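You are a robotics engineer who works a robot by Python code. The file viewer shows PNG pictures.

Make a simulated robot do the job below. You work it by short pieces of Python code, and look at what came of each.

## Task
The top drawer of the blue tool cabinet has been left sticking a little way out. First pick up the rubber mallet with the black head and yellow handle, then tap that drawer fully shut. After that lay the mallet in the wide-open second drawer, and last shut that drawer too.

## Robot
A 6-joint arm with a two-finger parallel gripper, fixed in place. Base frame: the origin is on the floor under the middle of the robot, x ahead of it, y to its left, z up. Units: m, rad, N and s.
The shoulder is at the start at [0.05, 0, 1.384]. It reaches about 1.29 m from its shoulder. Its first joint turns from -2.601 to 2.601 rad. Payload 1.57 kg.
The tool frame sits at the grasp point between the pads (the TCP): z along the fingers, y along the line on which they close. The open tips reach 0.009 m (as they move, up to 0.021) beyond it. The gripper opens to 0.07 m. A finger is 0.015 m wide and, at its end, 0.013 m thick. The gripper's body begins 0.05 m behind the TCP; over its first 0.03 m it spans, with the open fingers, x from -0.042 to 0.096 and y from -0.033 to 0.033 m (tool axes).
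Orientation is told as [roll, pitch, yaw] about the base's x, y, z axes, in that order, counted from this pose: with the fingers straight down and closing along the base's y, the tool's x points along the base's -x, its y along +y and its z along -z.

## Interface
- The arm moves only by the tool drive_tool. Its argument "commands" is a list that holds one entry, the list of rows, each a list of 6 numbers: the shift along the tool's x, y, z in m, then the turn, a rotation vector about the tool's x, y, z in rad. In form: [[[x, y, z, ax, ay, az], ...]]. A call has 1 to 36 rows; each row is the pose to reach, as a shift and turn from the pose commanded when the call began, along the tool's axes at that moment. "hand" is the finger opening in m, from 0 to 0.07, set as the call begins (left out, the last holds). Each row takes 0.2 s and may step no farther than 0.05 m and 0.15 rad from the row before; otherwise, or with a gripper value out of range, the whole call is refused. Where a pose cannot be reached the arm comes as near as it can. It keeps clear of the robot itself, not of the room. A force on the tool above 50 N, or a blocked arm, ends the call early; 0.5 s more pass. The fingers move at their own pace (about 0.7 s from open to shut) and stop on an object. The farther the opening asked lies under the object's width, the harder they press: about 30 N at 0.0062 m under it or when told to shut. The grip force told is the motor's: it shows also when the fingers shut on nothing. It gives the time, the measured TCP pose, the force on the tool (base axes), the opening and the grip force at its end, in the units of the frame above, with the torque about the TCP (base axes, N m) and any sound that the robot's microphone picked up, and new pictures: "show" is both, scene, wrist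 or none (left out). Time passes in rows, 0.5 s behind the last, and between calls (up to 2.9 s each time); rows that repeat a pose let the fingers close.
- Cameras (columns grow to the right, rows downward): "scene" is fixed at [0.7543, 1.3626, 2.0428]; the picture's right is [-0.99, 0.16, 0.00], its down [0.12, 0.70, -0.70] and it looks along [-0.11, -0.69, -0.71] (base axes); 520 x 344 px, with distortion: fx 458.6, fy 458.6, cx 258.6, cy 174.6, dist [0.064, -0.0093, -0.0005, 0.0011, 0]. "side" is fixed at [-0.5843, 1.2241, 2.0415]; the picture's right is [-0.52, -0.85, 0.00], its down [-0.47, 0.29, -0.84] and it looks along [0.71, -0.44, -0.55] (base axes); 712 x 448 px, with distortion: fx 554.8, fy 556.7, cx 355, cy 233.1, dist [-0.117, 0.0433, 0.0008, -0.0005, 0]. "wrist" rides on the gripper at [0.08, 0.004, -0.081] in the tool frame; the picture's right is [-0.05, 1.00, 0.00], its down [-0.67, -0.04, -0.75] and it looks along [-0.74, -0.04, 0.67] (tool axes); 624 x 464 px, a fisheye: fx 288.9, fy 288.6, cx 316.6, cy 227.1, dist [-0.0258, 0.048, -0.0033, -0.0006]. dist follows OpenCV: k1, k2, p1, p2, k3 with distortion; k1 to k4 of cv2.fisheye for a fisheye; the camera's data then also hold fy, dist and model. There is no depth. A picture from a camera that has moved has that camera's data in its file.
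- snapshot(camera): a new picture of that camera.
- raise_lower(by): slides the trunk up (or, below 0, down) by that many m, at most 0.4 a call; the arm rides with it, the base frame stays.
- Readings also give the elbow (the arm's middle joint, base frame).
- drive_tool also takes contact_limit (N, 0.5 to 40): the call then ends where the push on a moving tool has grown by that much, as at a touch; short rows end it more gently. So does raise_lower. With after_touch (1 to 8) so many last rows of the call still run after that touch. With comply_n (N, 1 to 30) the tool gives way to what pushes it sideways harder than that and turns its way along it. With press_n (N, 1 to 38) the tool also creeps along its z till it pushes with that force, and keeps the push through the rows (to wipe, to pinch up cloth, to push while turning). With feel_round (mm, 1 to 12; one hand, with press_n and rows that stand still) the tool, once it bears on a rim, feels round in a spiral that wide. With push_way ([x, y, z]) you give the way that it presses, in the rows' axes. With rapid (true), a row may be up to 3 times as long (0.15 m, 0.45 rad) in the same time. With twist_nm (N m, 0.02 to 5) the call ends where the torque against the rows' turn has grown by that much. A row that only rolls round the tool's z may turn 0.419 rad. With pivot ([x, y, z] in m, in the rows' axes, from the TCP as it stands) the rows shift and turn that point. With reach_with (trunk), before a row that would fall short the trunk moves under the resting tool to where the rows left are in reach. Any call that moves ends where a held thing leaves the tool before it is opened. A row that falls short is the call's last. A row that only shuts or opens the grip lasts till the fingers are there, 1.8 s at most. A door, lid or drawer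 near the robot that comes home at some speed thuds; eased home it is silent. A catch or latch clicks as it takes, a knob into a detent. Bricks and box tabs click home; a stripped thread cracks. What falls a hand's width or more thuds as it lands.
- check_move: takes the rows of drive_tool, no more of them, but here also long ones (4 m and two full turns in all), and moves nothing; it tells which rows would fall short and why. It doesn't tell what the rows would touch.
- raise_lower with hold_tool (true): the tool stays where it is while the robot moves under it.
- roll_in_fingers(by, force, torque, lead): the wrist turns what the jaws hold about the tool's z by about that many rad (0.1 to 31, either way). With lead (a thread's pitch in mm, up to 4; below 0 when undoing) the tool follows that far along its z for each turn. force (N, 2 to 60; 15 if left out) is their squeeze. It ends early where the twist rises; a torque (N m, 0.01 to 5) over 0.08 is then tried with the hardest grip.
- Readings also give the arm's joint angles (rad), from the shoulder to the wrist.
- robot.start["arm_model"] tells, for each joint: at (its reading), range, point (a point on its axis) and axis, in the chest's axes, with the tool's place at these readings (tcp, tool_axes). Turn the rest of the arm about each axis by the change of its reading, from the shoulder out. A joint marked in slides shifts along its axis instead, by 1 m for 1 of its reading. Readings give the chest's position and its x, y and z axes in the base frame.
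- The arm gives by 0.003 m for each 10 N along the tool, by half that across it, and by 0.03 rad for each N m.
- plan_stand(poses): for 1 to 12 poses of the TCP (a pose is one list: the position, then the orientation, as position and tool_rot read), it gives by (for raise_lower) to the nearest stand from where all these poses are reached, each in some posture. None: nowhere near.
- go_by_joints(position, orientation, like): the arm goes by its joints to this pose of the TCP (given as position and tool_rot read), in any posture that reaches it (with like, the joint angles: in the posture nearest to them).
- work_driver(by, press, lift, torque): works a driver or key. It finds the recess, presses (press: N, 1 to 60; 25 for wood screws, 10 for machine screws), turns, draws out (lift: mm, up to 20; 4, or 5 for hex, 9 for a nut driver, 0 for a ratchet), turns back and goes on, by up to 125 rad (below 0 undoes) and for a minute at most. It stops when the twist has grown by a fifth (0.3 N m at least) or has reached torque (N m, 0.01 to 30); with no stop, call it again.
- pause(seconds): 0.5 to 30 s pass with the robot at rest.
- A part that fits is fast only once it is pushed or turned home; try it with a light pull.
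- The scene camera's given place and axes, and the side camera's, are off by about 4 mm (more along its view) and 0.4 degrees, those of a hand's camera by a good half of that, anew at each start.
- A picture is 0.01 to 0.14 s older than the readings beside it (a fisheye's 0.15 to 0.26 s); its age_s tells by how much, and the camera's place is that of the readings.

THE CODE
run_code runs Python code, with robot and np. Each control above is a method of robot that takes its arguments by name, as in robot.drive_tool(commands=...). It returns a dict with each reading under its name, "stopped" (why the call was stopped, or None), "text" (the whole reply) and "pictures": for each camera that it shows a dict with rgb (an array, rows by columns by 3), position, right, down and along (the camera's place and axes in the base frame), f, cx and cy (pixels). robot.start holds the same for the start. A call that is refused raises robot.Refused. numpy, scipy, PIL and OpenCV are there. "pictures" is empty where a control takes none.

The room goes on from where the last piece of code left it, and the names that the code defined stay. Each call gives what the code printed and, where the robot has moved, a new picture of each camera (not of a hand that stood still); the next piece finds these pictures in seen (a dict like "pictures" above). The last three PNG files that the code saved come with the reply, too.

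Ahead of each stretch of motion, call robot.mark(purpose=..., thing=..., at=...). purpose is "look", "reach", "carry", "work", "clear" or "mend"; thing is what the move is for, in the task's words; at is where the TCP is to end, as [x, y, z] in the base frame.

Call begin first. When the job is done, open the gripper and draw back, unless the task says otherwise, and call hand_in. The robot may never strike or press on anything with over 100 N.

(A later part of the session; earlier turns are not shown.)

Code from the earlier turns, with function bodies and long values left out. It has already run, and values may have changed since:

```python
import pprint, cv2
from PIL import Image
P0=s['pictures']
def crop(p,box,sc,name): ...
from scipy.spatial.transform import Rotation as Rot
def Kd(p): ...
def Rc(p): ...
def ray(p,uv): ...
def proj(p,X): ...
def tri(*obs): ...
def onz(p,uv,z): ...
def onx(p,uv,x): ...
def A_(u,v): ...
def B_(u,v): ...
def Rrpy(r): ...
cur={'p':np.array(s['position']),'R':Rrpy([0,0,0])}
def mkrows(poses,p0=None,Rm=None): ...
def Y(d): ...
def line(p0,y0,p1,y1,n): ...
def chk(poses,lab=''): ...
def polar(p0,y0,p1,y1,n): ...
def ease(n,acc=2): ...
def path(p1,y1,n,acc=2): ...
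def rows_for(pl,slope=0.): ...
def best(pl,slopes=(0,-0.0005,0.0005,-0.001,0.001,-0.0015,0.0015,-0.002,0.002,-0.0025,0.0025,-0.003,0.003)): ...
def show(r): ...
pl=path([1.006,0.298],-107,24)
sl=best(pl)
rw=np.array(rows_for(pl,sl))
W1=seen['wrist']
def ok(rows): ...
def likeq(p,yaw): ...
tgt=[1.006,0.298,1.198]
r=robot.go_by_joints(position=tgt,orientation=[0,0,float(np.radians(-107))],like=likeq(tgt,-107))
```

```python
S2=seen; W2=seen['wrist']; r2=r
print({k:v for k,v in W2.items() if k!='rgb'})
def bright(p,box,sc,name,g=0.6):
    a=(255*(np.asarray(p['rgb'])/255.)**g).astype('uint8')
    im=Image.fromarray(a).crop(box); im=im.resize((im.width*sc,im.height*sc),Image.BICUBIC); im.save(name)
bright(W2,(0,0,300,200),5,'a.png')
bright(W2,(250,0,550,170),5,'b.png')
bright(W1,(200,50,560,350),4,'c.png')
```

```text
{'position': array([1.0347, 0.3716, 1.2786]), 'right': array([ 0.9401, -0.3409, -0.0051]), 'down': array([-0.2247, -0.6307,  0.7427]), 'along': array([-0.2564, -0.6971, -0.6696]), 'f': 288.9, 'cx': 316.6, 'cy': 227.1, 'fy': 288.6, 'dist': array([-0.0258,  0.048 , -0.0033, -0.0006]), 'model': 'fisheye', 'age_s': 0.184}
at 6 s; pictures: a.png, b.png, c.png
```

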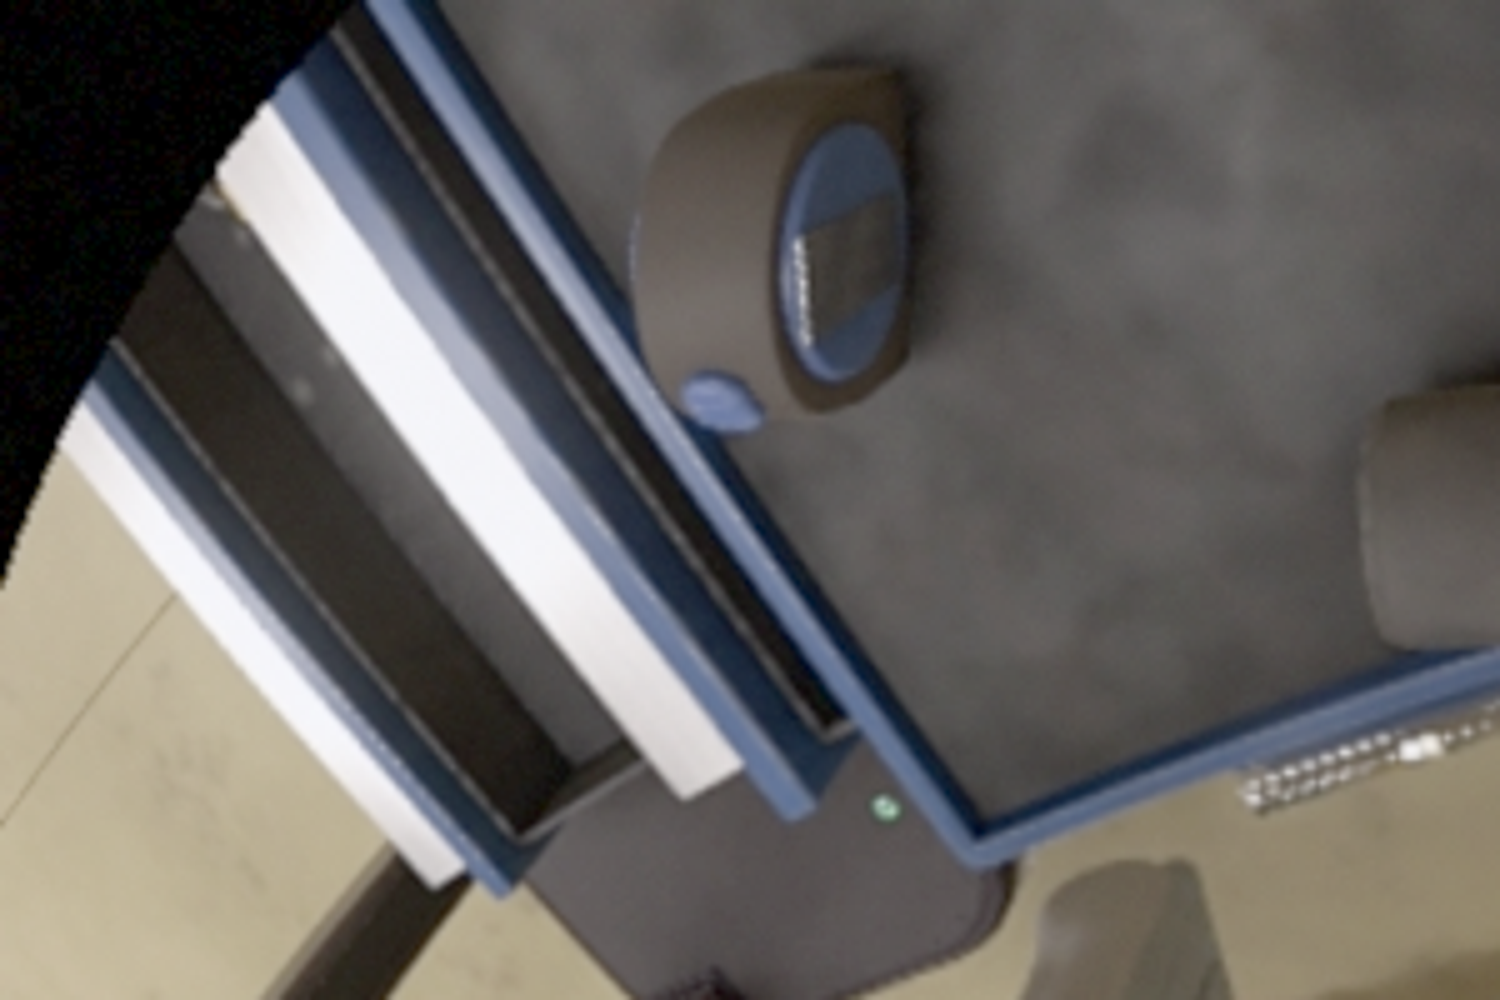

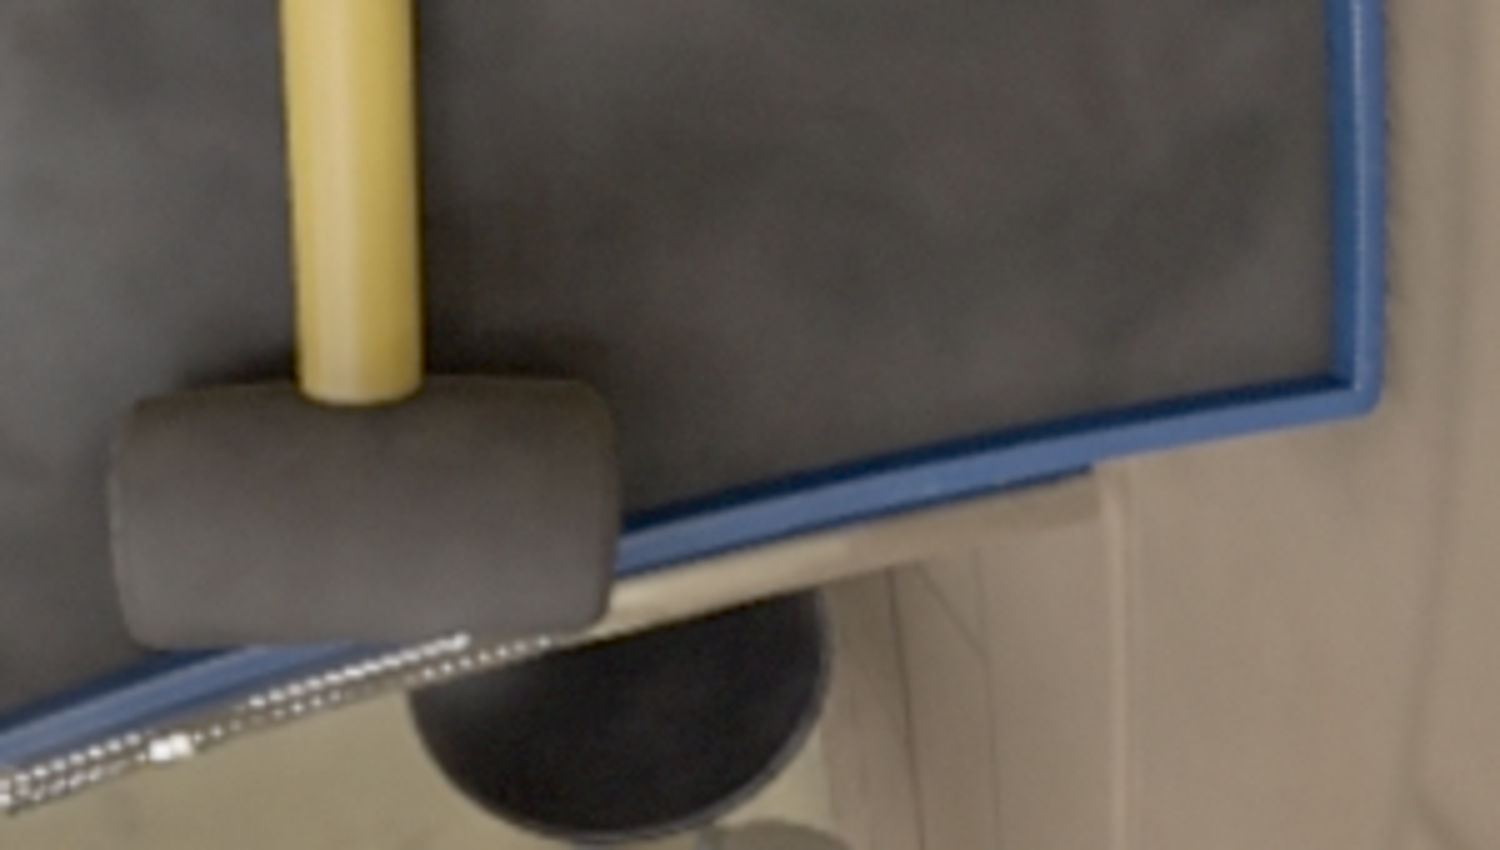

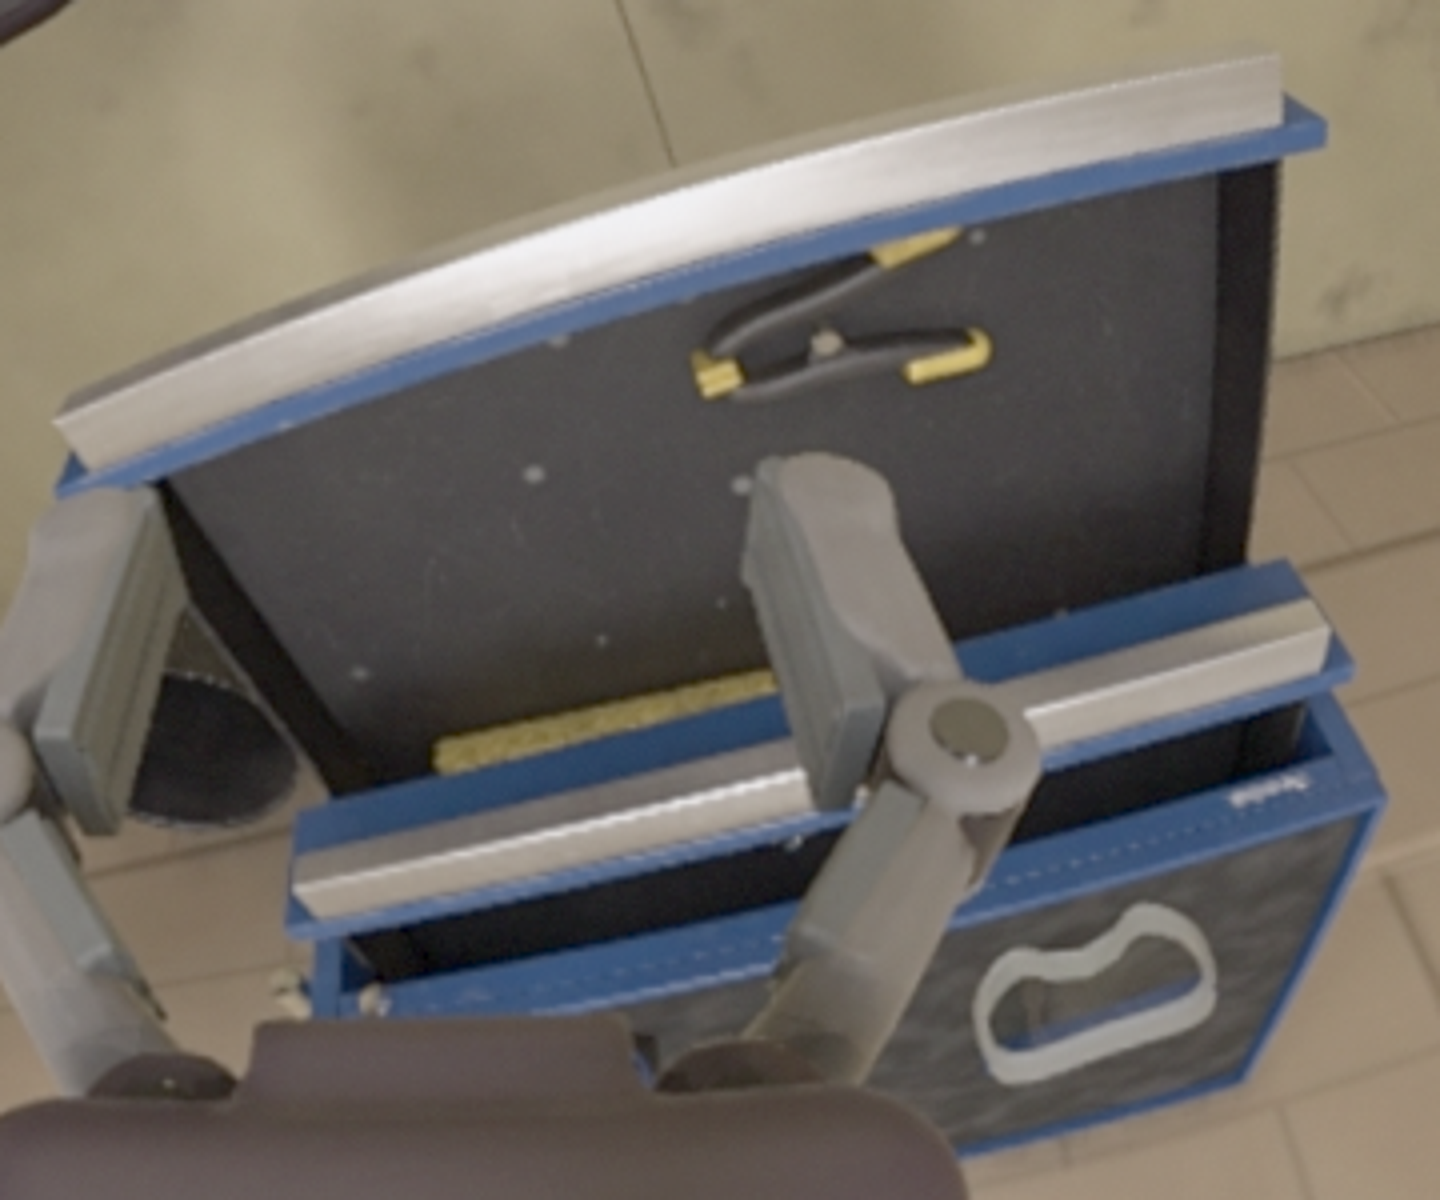

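```python
from scipy.optimize import least_squares
def C_(x0,y0,sc): return lambda u,v:(x0+(u+.5)/sc-.5,y0+(v+.5)/sc-.5)
w0=C_(150,130,4);w1=C_(200,50,4);w2a=C_(0,0,5);w2b=C_(250,0,5)
cams={'sc':P0['scene'],'si':P0['side'],'w0':P0['wrist'],'w1':W1,'w2':W2}
obs={
'topBR':{'sc':A_(211,129),'si':B_(686,53),'w2':w2b(1378,408)},
'topFR':{'sc':A_(780,73),'si':B_(935,247),'w2':w2a(975,868)},
'topFL':{'si':B_(226,497),'w1':w1(1386,798)},
'topBL':{'si':B_(57,234),'w1':w1(1243,1081)},
'd1FR':{'sc':A_(872,114),'si':B_(958,334),'w2':w2a(797,815),'w1':w1(287,932)},
'd1hR':{'sc':A_(922,129),'si':B_(966,366),'w2':w2a(686,800),'w1':w1(295,888)},
'd1hL':{'sc':A_(1028,779),'si':B_(343,598),'w1':w1(1329,627)},
'd1botR':{'si':B_(962,413),'w0':w0(258,567),'w1':w1(299,813)},
'd1botL':{'si':B_(312,668),'w1':w1(1286,561)},
'd2FR':{'sc':A_(1174,154),'si':B_(1146,582),'w2':w2a(505,893),'w0':w0(120,298)},
'd2hR':{'sc':A_(1223,170),'si':B_(1152,622),'w2':w2a(436,890),'w0':w0(133,238),'w1':w1(55,420)},
'd2hL':{'sc':A_(1419,783),'si':B_(507,917),'w0':w0(1217,191)},
'spA':{'sc':A_(1069,406),'si':B_(850,654),'w0':w0(517,342),'w1':w1(534,474)},
'spB':{'sc':A_(1035,523),'si':B_(708,667),'w0':w0(688,385),'w1':w1(741,485)},
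'spC':{'si':B_(927,520),'w0':w0(333,457),'w1':w1(359,673)},
'spD':{'sc':A_(1169,433),'w1':w1(560,340)},
'spE':{'sc':A_(1223,679),'w1':w1(978,237)},
'spF':{'si':B_(657,620),'w0':w0(703,454)},
'clamp':{'sc':A_(1147,493),'si':B_(763,711),'w0':w0(686,315),'w1':w1(718,381)},
'led':{'sc':A_(1289,282),'si':(529,425.5),'w2':w2a(886,808),'w0':(150.5,57.5),'w1':(163.5,62)},
'tapebtn':{'sc':A_(706,161),'si':B_(762,216),'w2':w2a(722,402)},
'butt':{'sc':A_(392,405),'si':B_(489,197)},
'gy':{'sc':A_(443,297),'si':B_(589,181)},
}
def adj(p,x):
    q=dict(p);R=Rc(p);q['position']=np.array(p['position'])+R.T@x[:3]
    R2=Rot.from_rotvec(x[3:]).as_matrix()@R;q['right'],q['down'],q['along']=R2;return q
names=list(obs)
X0=np.array([tri(*[(cams[c],uv) for c,uv in obs[n].items()])[0] for n in names])
def getc(x): return {c:adj(p,x[0:6] if c=='sc' else x[6:12] if c=='si' else x[12:18]) for c,p in cams.items()}
sig=np.r_[[.004,.004,.006],[.007]*3,[.004,.004,.006],[.007]*3,[.002]*3,[.004]*3]
def res(x):
    cc=getc(x);X=x[18:].reshape(-1,3);o=[x[:18]/sig]
    for n,Xi in zip(names,X):
        for c,uv in obs[n].items(): o.append((proj(cc[c],Xi)[0]-uv)/0.5)
    return np.concatenate(o)
sol=least_squares(res,np.r_[np.zeros(18),X0.ravel()],loss='soft_l1',x_scale=0.01)
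cx_=sol.x[:18];print(cx_.reshape(3,6));CC=getc(sol.x)
PT=dict(zip(names,sol.x[18:].reshape(-1,3)))
for n in names: print(n,PT[n],{c:np.round(proj(CC[c],PT[n])[0]-uv,1).tolist() for c,uv in obs[n].items()})
```

```text
[[-0.0002  0.0001 -0.0007  0.0058  0.0027  0.0049]
 [ 0.0023  0.0035 -0.0049 -0.0021  0.0009 -0.0029]
 [ 0.0013  0.0031  0.0021  0.0002 -0.0013  0.0004]]
topBR [1.2483 0.2125 0.9717] {'sc': [-0.0, 0.1], 'si': [-0.1, -0.1], 'w2': [-0.0, 0.1]}
topFR [0.792  0.2106 0.9694] {'sc': [-0.6, -0.6], 'si': [0.1, 0.5], 'w2': [-0.1, -0.1]}
topFL [0.7872 0.8871 0.9714] {'si': [-0.0, -0.5], 'w1': [-0.0, -0.3]}
topBL [1.2443 0.8886 0.9714] {'si': [0.0, -0.1], 'w1': [0.0, -0.1]}
d1FR [0.715  0.2345 0.9297] {'sc': [0.4, -0.1], 'si': [0.9, -0.1], 'w2': [0.1, -0.0], 'w1': [0.9, 0.0]}
d1hR [0.6763 0.2575 0.9268] {'sc': [-0.1, 0.2], 'si': [-0.0, -0.1], 'w2': [-0.1, -0.1], 'w1': [-0.2, 0.0]}
d1hL [0.6745 0.8418 0.9268] {'sc': [0.3, -0.0], 'si': [-0.3, 0.6], 'w1': [-0.2, 0.5]}
d1botR [0.7126 0.2327 0.842 ] {'si': [-0.3, 0.3], 'w0': [-0.0, 0.2], 'w1': [-0.2, 0.0]}
d1botL [0.7073 0.8642 0.8451] {'si': [-0.1, -0.6], 'w1': [-0.1, -0.4]}
d2FR [0.4456 0.2344 0.8357] {'sc': [-0.0, 0.0], 'si': [-0.1, 0.3], 'w2': [0.1, 0.6], 'w0': [0.3, 0.0]}
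d2hR [0.4045 0.2575 0.8332] {'sc': [0.1, -0.2], 'si': [0.8, 0.3], 'w2': [-0.1, -0.6], 'w0': [-0.3, 0.0], 'w1': [0.3, 0.3]}
d2hL [0.4051 0.8398 0.8303] {'sc': [-0.2, -0.0], 'si': [0.4, 0.8], 'w0': [0.2, 0.4]}
spA [0.5771 0.4411 0.7566] {'sc': [0.1, 0.1], 'si': [-0.2, -0.2], 'w0': [-0.2, 0.1], 'w1': [-0.1, -0.1]}
spB [0.6247 0.551  0.757 ] {'sc': [-0.1, 0.0], 'si': [0.3, 0.0], 'w0': [0.0, 0.1], 'w1': [0.1, -0.1]}
spC [0.6869 0.2839 0.7594] {'si': [0.2, -0.2], 'w0': [-0.2, -0.2], 'w1': [0.4, -0.0]}
spD [0.4986 0.4825 0.7585] {'sc': [0.0, 0.0], 'w1': [-0.0, 0.0]}
spE [0.505  0.7081 0.7574] {'sc': [0.0, 0.0], 'w1': [-0.0, 0.0]}
spF [0.7008 0.559  0.7559] {'si': [0.0, 0.0], 'w0': [-0.0, 0.0]}
clamp [0.5335 0.5535 0.7827] {'sc': [-0.1, 0.0], 'si': [-0.1, -0.1], 'w0': [0.2, 0.2], 'w1': [-0.3, -0.3]}
led [ 0.2054 -0.0514  0.2712] {'sc': [0.1, 0.2], 'si': [-0.2, -0.5], 'w2': [0.3, 0.2], 'w0': [-0.3, -0.1], 'w1': [0.1, -0.8]}
tapebtn [0.8502 0.3607 1.0226] {'sc': [0.0, 0.1], 'si': [-0.3, 0.0], 'w2': [0.0, 0.1]}
butt [1.0806 0.5206 0.9763] {'sc': [-0.0, -0.1], 'si': [-0.0, 0.1]}
gy [1.0508 0.4296 0.9805] {'sc': [0.0, 0.0], 'si': [0.0, -0.0]}
at 6 s; pictures: none, as the robot has not moved
```

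```python
def WC(p): return adj(p,cx_[12:18])
def SC(p): return adj(p,cx_[0:6])
def SI(p): return adj(p,cx_[6:12])
s8=C_(80,145,8);i8=C_(265,165,8)
print('neck',tri((CC['sc'],s8(381,236)),(CC['si'],i8(668,262)),(CC['w2'],w2b(361,380))))
print('head',tri((CC['sc'],s8(403,186)),(CC['si'],i8(725,252)),(CC['w2'],w2b(365,510))))
print('face',tri((CC['sc'],s8(527,199)),(CC['si'],i8(752,303))))
print('butt',tri((CC['sc'],s8(147,768)),(CC['si'],i8(140,354))))
print('gy',tri((CC['sc'],s8(243,558)),(CC['si'],i8(332,321))))
for z_ in (0.985,0.99):
    print(z_)
    for lab,uv in dict(hL0=(281,5),hR0=(414,5),hL1=(298,360),hR1=(424,360),endL=(112,520),endR=(620,500),near=(365,378),far=(365,645)).items():
        print(' ',lab,onz(CC['w2'],w2b(*uv),z_))
print('mat corner',tri((CC['w2'],w2b(1335,373)),(CC['si'],i8(527,93))))
print('mat corner2',tri((CC['w2'],w2a(982,822)),(CC['sc'],s8(903,130))))
for lab,uv in dict(c1=A_(1145,672),c2=A_(1249,650),c3=A_(1147,487)).items(): print(lab,onz(CC['sc'],uv,0.775))
for lab,uv in dict(r1=w0(381,520),r2=w0(682,520)).items(): print(lab,onz(CC['w0'],uv,0.757))
for lab,uv in dict(sideR=A_(950,246),sideR2=A_(1160,224)).items(): print(lab,onz(CC['sc'],uv,0.757))
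```

```text
neck (array([1.0062, 0.2764, 0.9879]), [0.0006, 0.0019, 0.002])
head (array([0.998 , 0.2489, 0.9889]), [0.0011, 0.0016, 0.0013])
face (array([0.9498, 0.2625, 0.9882]), [0.001, 0.001])
butt (array([1.0795, 0.5202, 0.977 ]), [0.0002, 0.0002])
gy (array([1.0514, 0.4326, 0.982 ]), [0.0003, 0.0003])
0.985
  hL0 [1.0187 0.3568 0.985 ]
  hR0 [1.0418 0.3486 0.985 ]
  hL1 [0.9958 0.2862 0.985 ]
  hR1 [1.02   0.2776 0.985 ]
  endL [0.9449 0.266  0.985 ]
  endR [1.0505 0.2341 0.985 ]
  near [1.0073 0.2777 0.985 ]
  far [0.9858 0.2164 0.985 ]
0.99
  hL0 [1.019 0.357 0.99 ]
  hR0 [1.0416 0.3489 0.99  ]
  hL1 [0.9964 0.2876 0.99  ]
  hR1 [1.0202 0.2792 0.99  ]
  endL [0.9464 0.2677 0.99  ]
  endR [1.0502 0.2364 0.99  ]
  near [1.0077 0.2793 0.99  ]
  far [0.9866 0.2189 0.99  ]
mat corner (array([1.2431, 0.2183, 0.9593]), [0.0004, 0.0004])
mat corner2 (array([0.7984, 0.2196, 0.9622]), [0.0001, 0.0001])
c1 [0.5649 0.7025 0.775 ]
c2 [0.4835 0.6969 0.775 ]
c3 [0.5306 0.5428 0.775 ]
r1 [0.7722 0.3005 0.757 ]
r2 [0.7809 0.5405 0.757 ]
sideR [0.6554 0.2444 0.757 ]
sideR2 [0.4573 0.248  0.757 ]
at 6 s; pictures: none, as the robot has not moved
```

```python
cur['p']=np.array(r2['position']);cur['yaw']=np.degrees(r2['tool_rot'][2])
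def window(rowsfn,dzs=np.arange(-0.005,0.00501,0.0005)):
    g=[dz for dz in dzs if ok(rowsfn(dz))]
    return g
G=np.array([1.0138,0.3015,0.987])
fn=lambda dz: mkrows([(np.r_[G[:2],cur['p'][2]+dz],Y(cur['yaw']))],cur['p'],Y(cur['yaw']))
g=window(fn);print(np.array(g))
robot.mark(purpose='reach',thing='rubber mallet',at=G.tolist())
r=robot.drive_tool(commands=[fn(g[len(g)//2])]);show(r)
if r['stopped'] is None:
    r=robot.raise_lower(by=float(G[2]-r['position'][2]));print(r['text'])
```

```text
[-0.0025 -0.002  -0.0015 -0.001  -0.0005 -0.      0.0005  0.001   0.0015  0.002 ]
{'stopped': None, 'clock': 6.6, 'position': [1.0159, 0.3008, 1.1991], 'tool_rot': [-0.005, 0.004, -1.865], 'wrist_force': [-0.4, -0.5, -0.4], 'ft_torque': [-0.03, 0.0, -0.02], 'width': 0.0594, 'grasp_force': 0.2, 'joint angles': [-0.302, 0.0, 0.265, 0.265, 0.005, -1.573, 2.166], 'chest position': [-0.0007, -0.0003, 1.3837]}
clock: 9.5
position: [1.0139, 0.3018, 0.985]
tool_rot: [-0.005, 0.004, -1.865]
wrist_force: [-0.3, 1.2, -0.5]
ft_torque: [-0.02, -0.02, 0.01]
width: 0.0594
grasp_force: 0.0
joint angles: [-0.302, 0.0, 0.265, 0.265, 0.005, -1.573, 2.166]
elbow: [0.9183, 0.2672, 1.1736]
trunk travel left (down, up): [-0.667, 0.303]
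chest position: [0.0006, 0.0009, 1.171]
chest axes: [[1.0, 0.0, 0.0], [0.0, 1.0, 0.0], [0.0, 0.0, 1.0]]
at 10 s; pictures: scene, wrist, side
```

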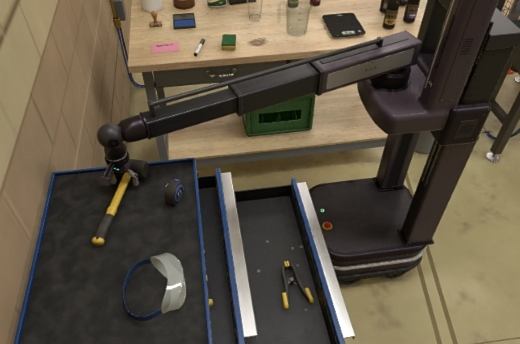

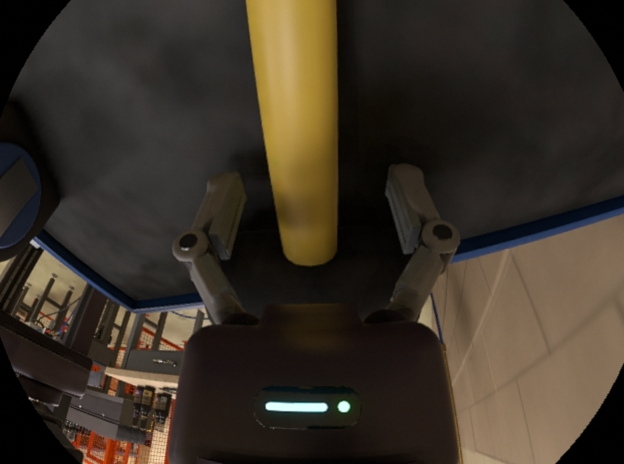

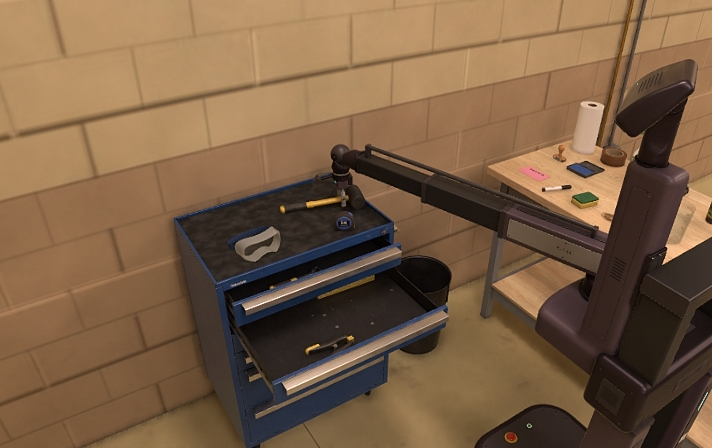

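```python
W3=seen['wrist'];r3=r
robot.mark(purpose='reach',thing='rubber mallet',at=r['position'])
r=robot.drive_tool(commands=[[[0,0,0,0,0,0]]],hand=0.0);print(r['text'])
```

```text
clock: 10.3
position: [1.0114, 0.3023, 0.9876]
tool_rot: [-0.003, 0.005, -1.865]
wrist_force: [-2.4, 1.8, 6.4]
mean force: [-1.3, 0.77, 1.42]
ft_torque: [0.12, -0.09, -0.05]
width: 0.0222
grasp_force: 29.7
joint angles: [-0.302, 0.0, 0.265, 0.265, 0.005, -1.571, 2.168]
elbow: [0.9196, 0.2713, 1.1727]
joints allow a turn about the tool's z of: [0.698, -5.061]
trunk travel left (down, up): [-0.667, 0.303]
chest position: [-0.0004, -0.0005, 1.1713]
chest axes: [[1.0, 0.0, 0.0009], [0.0, 1.0, 0.0], [-0.0009, 0.0, 1.0]]
at 10 s; pictures: scene, wrist, side
```

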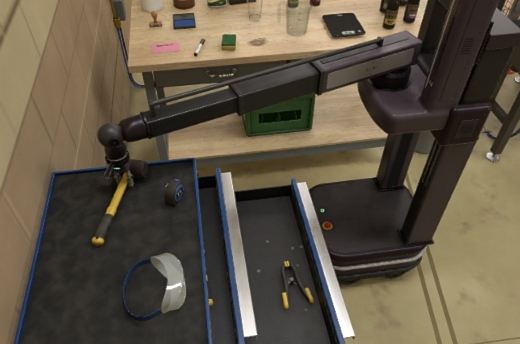

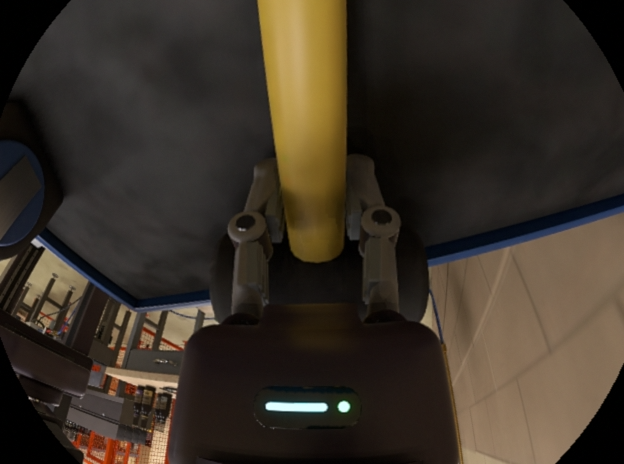

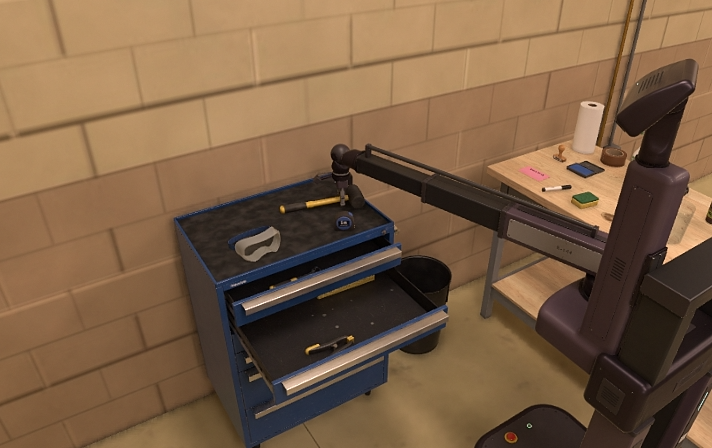

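```python
W4=seen['wrist'];r4=r
robot.mark(purpose='carry',thing='rubber mallet',at=[1.013,0.302,1.095])
r=robot.raise_lower(by=0.11);print(r['text'])
```

```text
clock: 12.1
position: [1.0152, 0.3023, 1.0957]
tool_rot: [-0.005, 0.003, -1.862]
wrist_force: [-0.1, 0.4, -5.4]
ft_torque: [0.11, 0.0, 0.01]
width: 0.0222
grasp_force: 29.9
joint angles: [-0.302, 0.0, 0.265, 0.265, 0.007, -1.573, 2.164]
elbow: [0.9175, 0.271, 1.2816]
trunk travel left (down, up): [-0.777, 0.193]
chest position: [0.0002, 0.0006, 1.2832]
chest axes: [[1.0, 0.0, -0.0007], [0.0, 1.0, -0.0003], [0.0007, 0.0003, 1.0]]
at 12 s; pictures: scene, wrist, side
```

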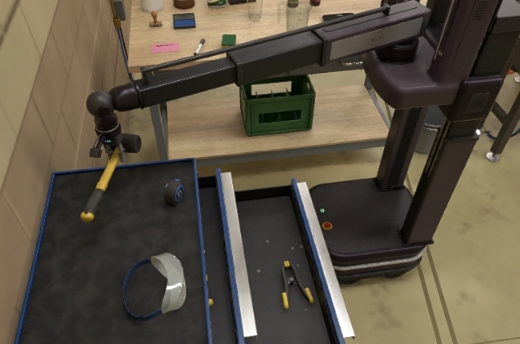

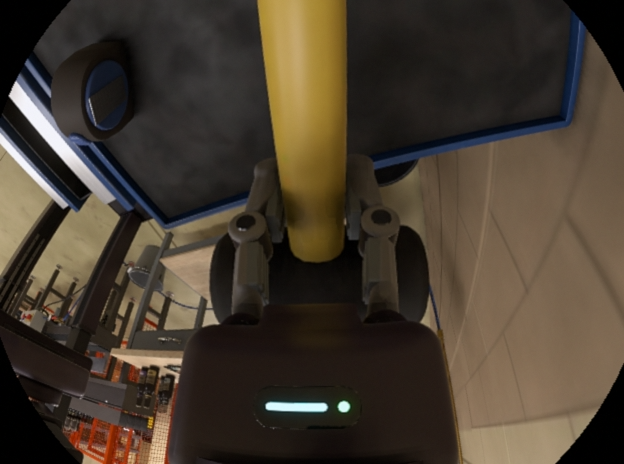

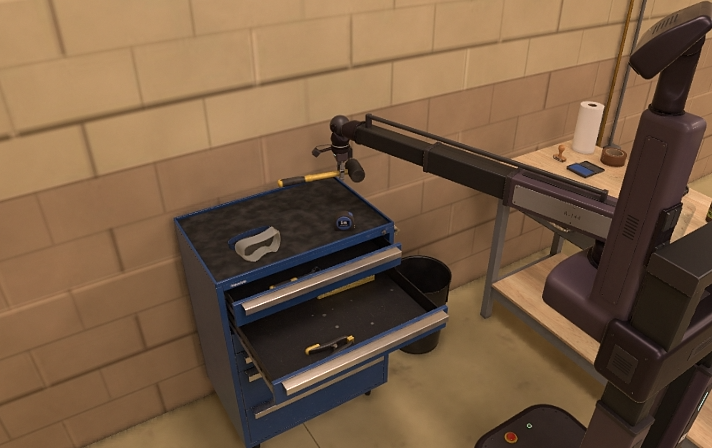

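```python
S5=seen;r5=r
print('goggle top',tri((CC['si'],B_(377,404)),(CC['w1'],w1(1145,903))),tri((CC['si'],B_(447,267)),(CC['sc'],A_(603,470))))
print('lip bottom',onx(CC['si'],B_(347,619),0.675),onx(CC['w1'],w1(1312,600),0.675))
print('butt now',tri((SC(seen['scene']),(87.3,216.3)),(SI(seen['side']),(280.3,183.5))))
tgt=[0.582,0.56,float(r['position'][2])]
print(robot.plan_stand(poses=[tgt+[0,0,-np.pi/2]])['text'])
robot.mark(purpose='carry',thing='rubber mallet',at=[0.582,0.56,0.916])
r=robot.go_by_joints(position=tgt,orientation=[0,0,-np.pi/2],like=likeq(tgt,-90));print(r['text'])
```

```text
goggle top (array([0.8459, 0.7353, 0.9636]), [0.0006, 0.0006]) (array([0.9266, 0.6301, 1.0186]), [0.0004, 0.0004])
lip bottom [0.675  0.8397 0.9067] [0.675  0.8435 0.9051]
butt now (array([1.0818, 0.5177, 1.0826]), [0.0002, 0.0002])
by: 0.0
clock: 15.0
position: [0.5824, 0.5609, 1.0978]
tool_rot: [0.002, 0.0, -1.573]
wrist_force: [0.1, -1.1, -4.2]
ft_torque: [0.04, -0.01, 0.02]
width: 0.0222
grasp_force: 29.9
joint angles: [-0.812, 0.0, 0.147, 0.147, -0.002, -1.569, 2.384]
elbow: [0.5127, 0.4874, 1.2836]
trunk travel left (down, up): [-0.777, 0.193]
chest position: [0.0012, 0.0001, 1.2844]
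chest axes: [[1.0, 0.0, -0.0002], [0.0, 1.0, -0.0002], [0.0002, 0.0002, 1.0]]
at 15 s; pictures: scene, wrist, side
```

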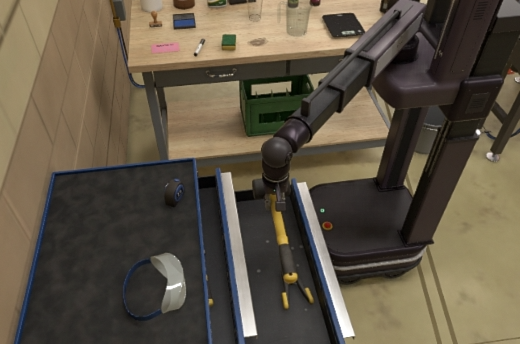

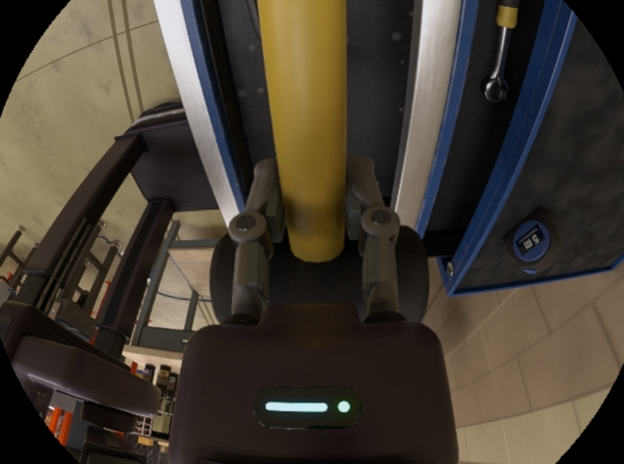

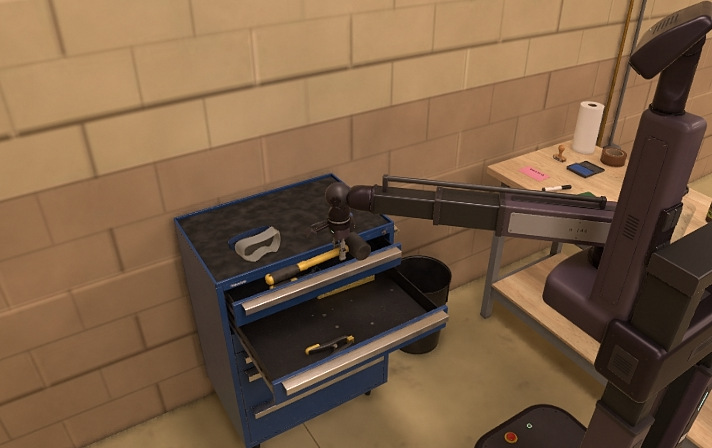

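```python
S6=seen;r6=r
robot.mark(purpose='carry',thing='rubber mallet',at=[0.582,0.56,0.916])
r=robot.raise_lower(by=float(0.916-1.0968));print(r['text'])
```

```text
clock: 17.4
position: [0.5831, 0.5609, 0.9144]
tool_rot: [0.0, 0.0, -1.573]
wrist_force: [0.0, -0.1, -5.2]
ft_torque: [0.06, 0.01, 0.02]
width: 0.0222
grasp_force: 30.0
joint angles: [-0.812, 0.0, 0.147, 0.147, 0.0, -1.569, 2.384]
elbow: [0.5103, 0.4893, 1.1017]
trunk travel left (down, up): [-0.596, 0.374]
chest position: [0.0001, 0.0003, 1.1016]
chest axes: [[1.0, 0.0, -0.0002], [0.0, 1.0, -0.0003], [0.0002, 0.0003, 1.0]]
at 17 s; pictures: scene, wrist, side
```

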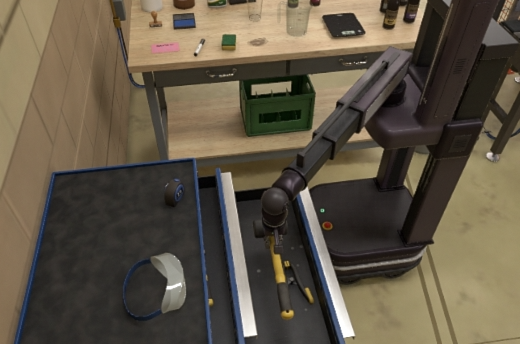

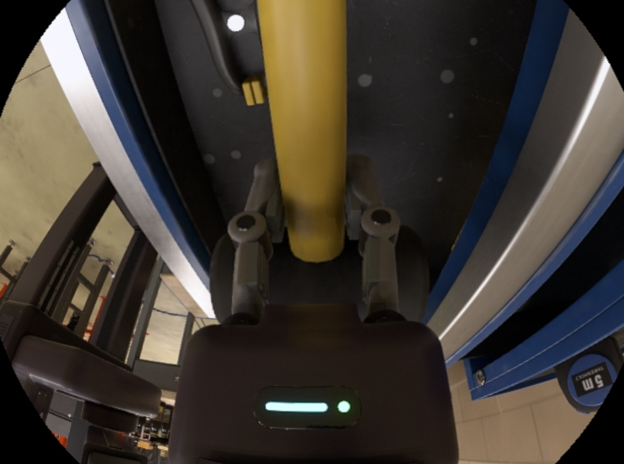

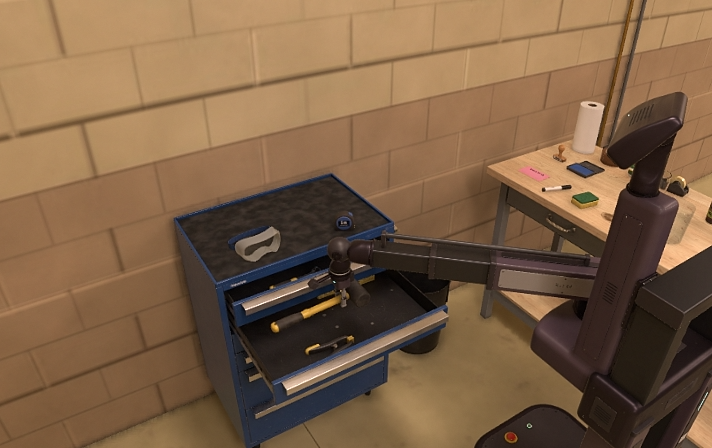

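```python
S7=seen;r7=r
bright(P0['side'],(215,270,315,448),7,'a.png',0.7)
W7=WC(seen['wrist'])
im=(255*(np.asarray(seen['wrist']['rgb'])/255.)**0.55).astype('uint8');im=cv2.resize(im,None,fx=2.5,fy=2.5,interpolation=cv2.INTER_CUBIC)
def draw(im,p,X,col,sc=2.5):
    uv=(proj(p,X)+.5)*sc-.5
    for u,v in uv: cv2.circle(im,(int(round(u)),int(round(v))),1,col,-1)
T=np.array(r['position'])
for dx in (-0.053,0.053):
    draw(im,W7,[T+[dx,-0.055+0.027*np.cos(a),0.001+0.027*np.sin(a)] for a in np.linspace(0,2*np.pi,60)],(255,0,0))
for zz in (0.927,0.906): draw(im,W7,[[0.675,y,zz] for y in np.linspace(0.26,0.84,80)],(0,255,0))
Image.fromarray(im).save('b.png')
cur['p']=T.copy();cur['yaw']=np.degrees(r['tool_rot'][2])
def xrows(xs,dz=0,dy=0): return mkrows([(np.array([x,cur['p'][1]+dy,cur['p'][2]+dz]),Y(cur['yaw'])) for x in xs],cur['p'],Y(cur['yaw']))
print(np.array(window(lambda dz:xrows([0.615,0.647,0.61],dz))))
```

```text
[-0.002  -0.0015 -0.001  -0.0005 -0.      0.0005  0.001   0.0015]
at 17 s; pictures: scene, wrist, side, a.png, b.png
```

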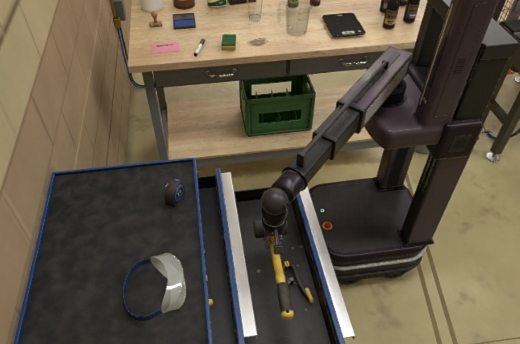

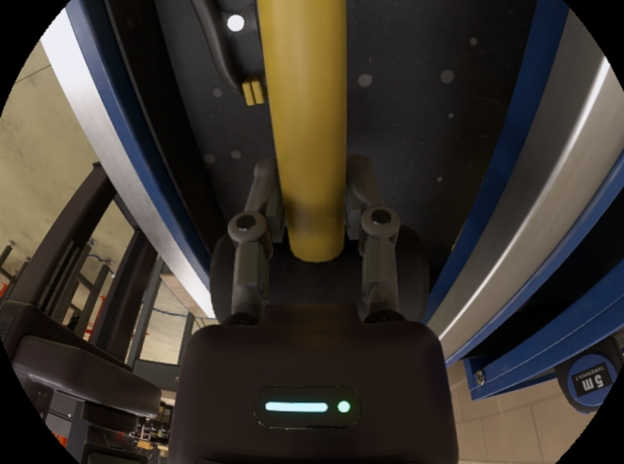

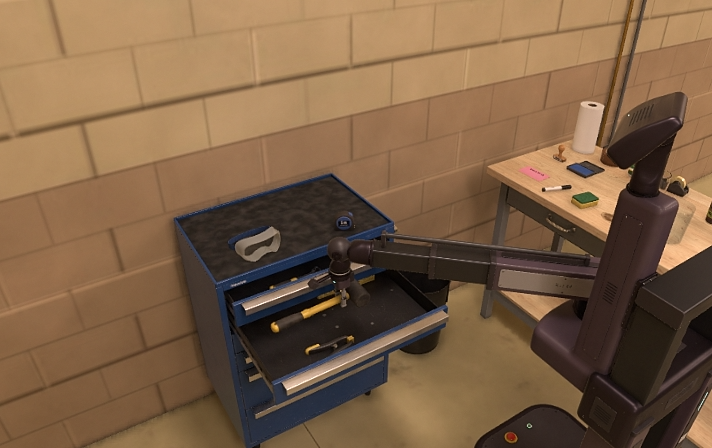

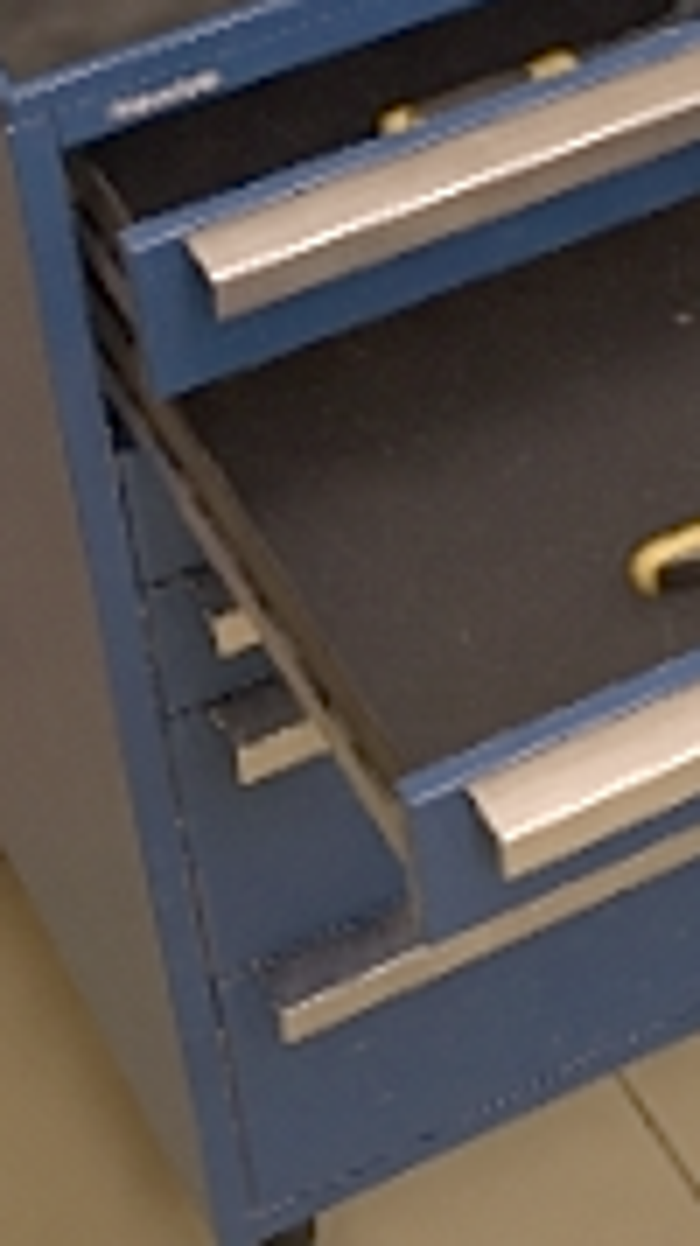

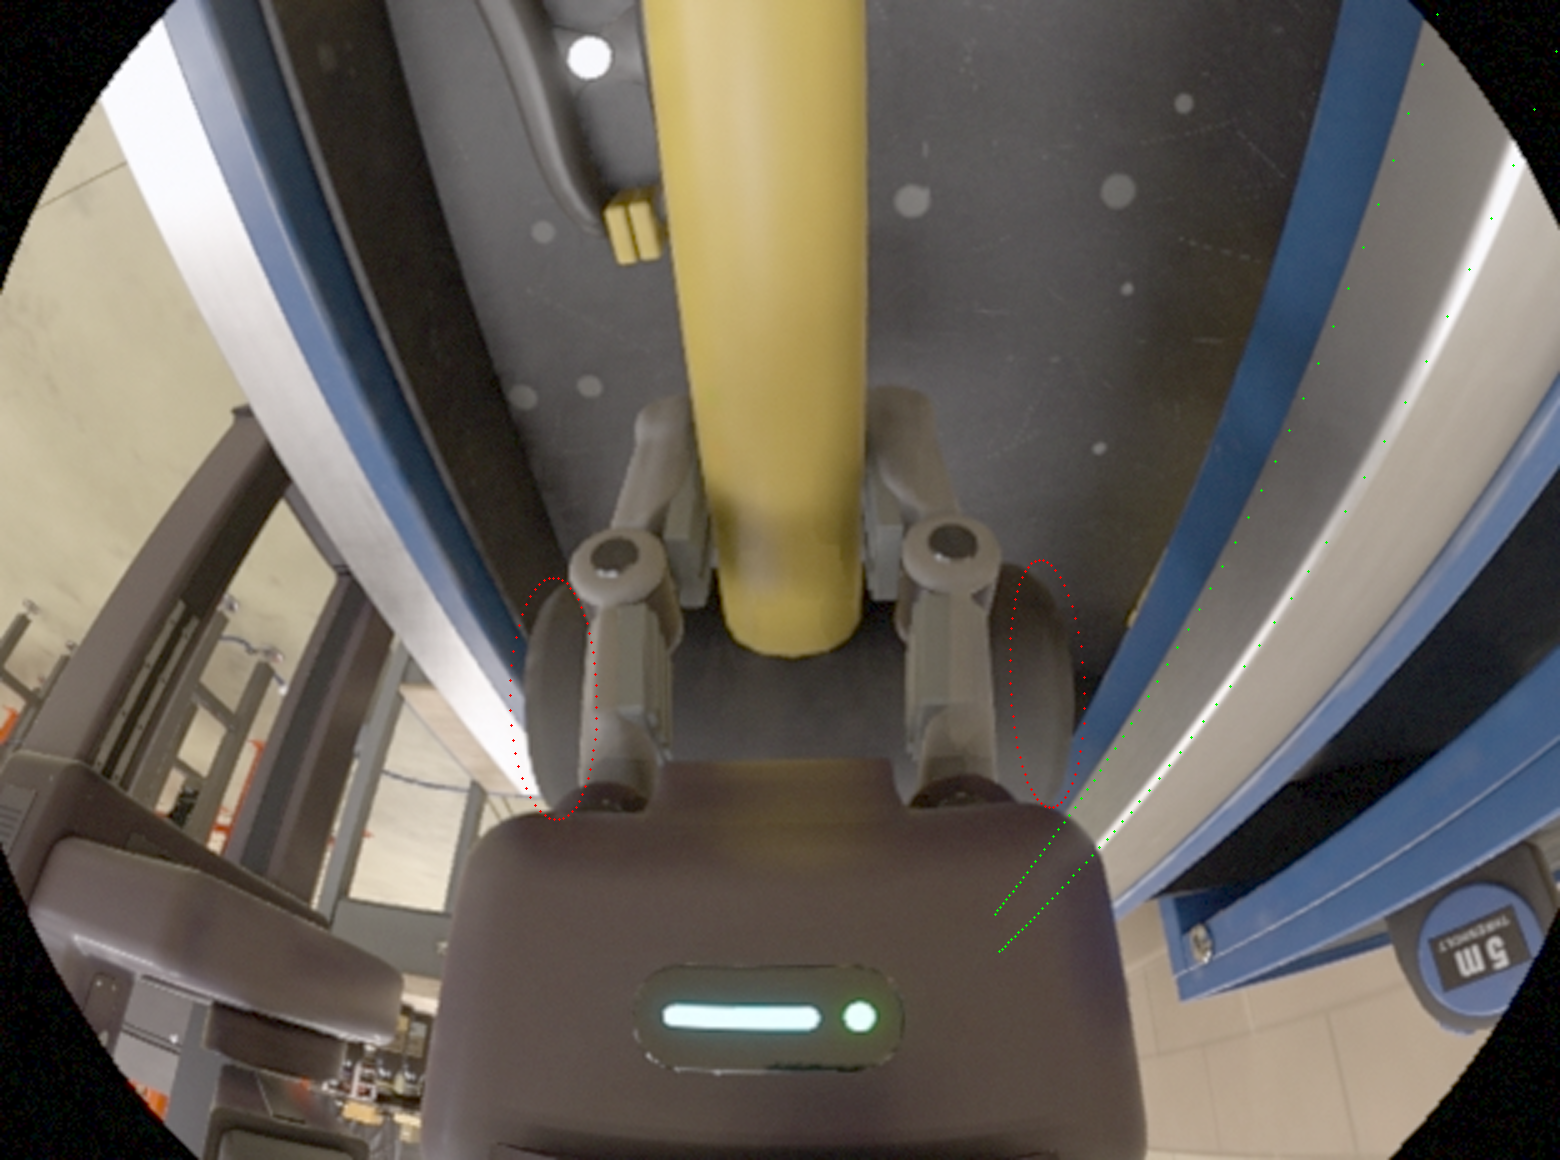

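```python
def ony(p,uv,y):
    o,v=ray(p,uv);return o+v*(y-o[1])/v[1]
a7=C_(215,270,7)
for uv in ((216,619),(239,750),(282,1013),(215,281)): print(ony(CC['si'],a7(*uv),0.841))
rw=xrows([0.612,0.650,0.610],-0.0003);print(ok(rw))
robot.mark(purpose='work',thing='top drawer',at=[0.610,0.561,0.915])
r=robot.drive_tool(commands=[rw]);print(r['text'])
```

```text
[0.7589 0.841  0.6446]
[0.7569 0.841  0.5526]
[0.7601 0.841  0.343 ]
[0.6745 0.841  0.9265]
True
clock: 18.4
position: [0.6081, 0.56, 0.9156]
tool_rot: [0.002, 0.0, -1.573]
wrist_force: [1.1, -0.4, -4.8]
ft_torque: [0.06, 0.03, -0.04]
width: 0.0222
grasp_force: 30.2
joint angles: [-0.787, 0.0, 0.155, 0.155, -0.002, -1.569, 2.36]
elbow: [0.5358, 0.4867, 1.101]
joints allow a turn about the tool's z of: [0.524, -5.236]
trunk travel left (down, up): [-0.596, 0.374]
chest position: [0.0006, 0.0003, 1.1018]
chest axes: [[1.0, 0.0, -0.0007], [0.0, 1.0, -0.0003], [0.0007, 0.0003, 1.0]]
at 18 s; pictures: scene, wrist, side
```

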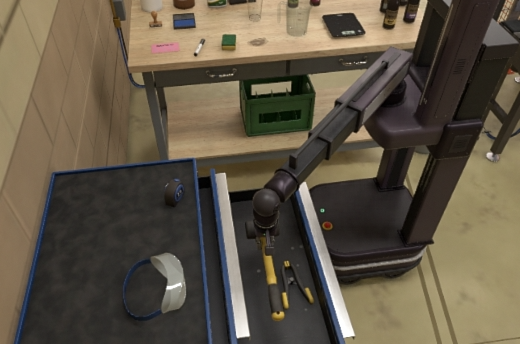

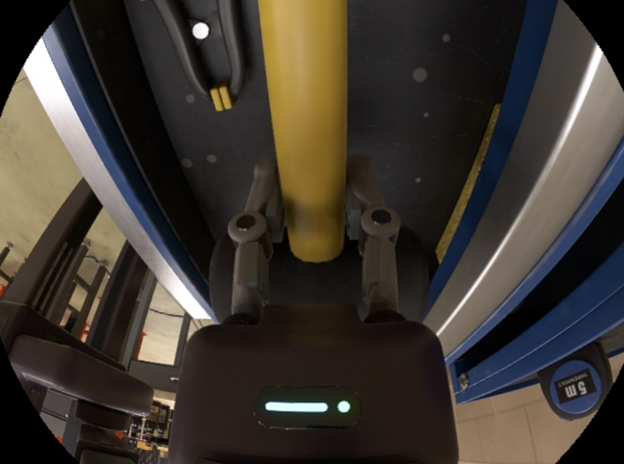

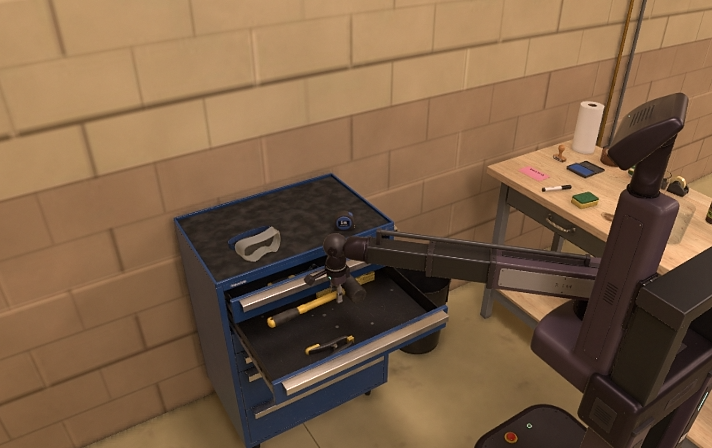

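```python
S8=seen;r8=r
def strip_x(pic,z,ys,xr,n=161):
    # brightness across the drawer's strip, sampled at height z
    from scipy.ndimage import map_coordinates
    g=np.asarray(pic['rgb']).astype(float)[...,0]; xs=np.linspace(*xr,n); p_=SC(pic); out=[]
    for y in ys:
        uv=proj(p_,[[x,y,z] for x in xs]); out.append(map_coordinates(g,[uv[:,1],uv[:,0]],order=1))
    m=np.mean(out,0); th=(m.max()+np.percentile(m,20))/2; i=np.where(m>th)[0]
    return xs[i[0]],xs[i[-1]]
print(strip_x(P0['scene'],0.927,np.linspace(0.27,0.33,8),(0.65,0.81)),strip_x(seen['scene'],0.927,np.linspace(0.27,0.33,8),(0.65,0.81)))
print(strip_x(P0['scene'],0.927,np.linspace(0.72,0.82,8),(0.65,0.81)),strip_x(seen['scene'],0.927,np.linspace(0.72,0.82,8),(0.65,0.81)))
```

```text
(np.float64(0.673), np.float64(0.7100000000000001)) (np.float64(0.65), np.float64(0.7290000000000001))
(np.float64(0.675), np.float64(0.7090000000000001)) (np.float64(0.6940000000000001), np.float64(0.7270000000000001))
at 18 s; pictures: none, as the robot has not moved
```

```python
cur['p'][0]=0.610; cur['p'][2]-=0.0003
xs=[0.635,0.673,0.635,0.657,0.695,0.655]
g=window(lambda dz:xrows(xs,dz));print(np.array(g));dz=g[len(g)//2]
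robot.mark(purpose='work',thing='top drawer',at=[0.655,0.561,0.915])
r=robot.drive_tool(commands=[xrows(xs,dz)]);print(r['text'])
cur['p'][0]=xs[-1];cur['p'][2]+=dz
pic=robot.snapshot(camera='scene')['pictures']['scene']
print(strip_x(pic,0.927,np.linspace(0.72,0.82,8),(0.69,0.85)))
```

```text
[-0.0005 -0.      0.0005  0.001   0.0015]
clock: 20.8
position: [0.6558, 0.5625, 0.9164]
tool_rot: [0.0, 0.0, -1.573]
wrist_force: [0.4, -0.5, -4.5]
ft_torque: [0.07, -0.02, 0.0]
width: 0.0222
grasp_force: 30.0
joint angles: [-0.747, 0.0, 0.173, 0.173, 0.0, -1.569, 2.32]
elbow: [0.5789, 0.4919, 1.1015]
out of reach, approached as far as the arm can: row 3 (row 3: the arm can't take that pose from this posture; short by 0.02 m and 0.0 rad)
joints allow a turn about the tool's z of: [0.698, -5.236]
trunk travel left (down, up): [-0.596, 0.374]
chest position: [0.0001, 0.0003, 1.1018]
chest axes: [[1.0, 0.0, -0.0002], [0.0, 1.0, -0.0003], [0.0002, 0.0003, 1.0]]
(np.float64(0.722), np.float64(0.755))
at 21 s; pictures: scene, wrist, side
```

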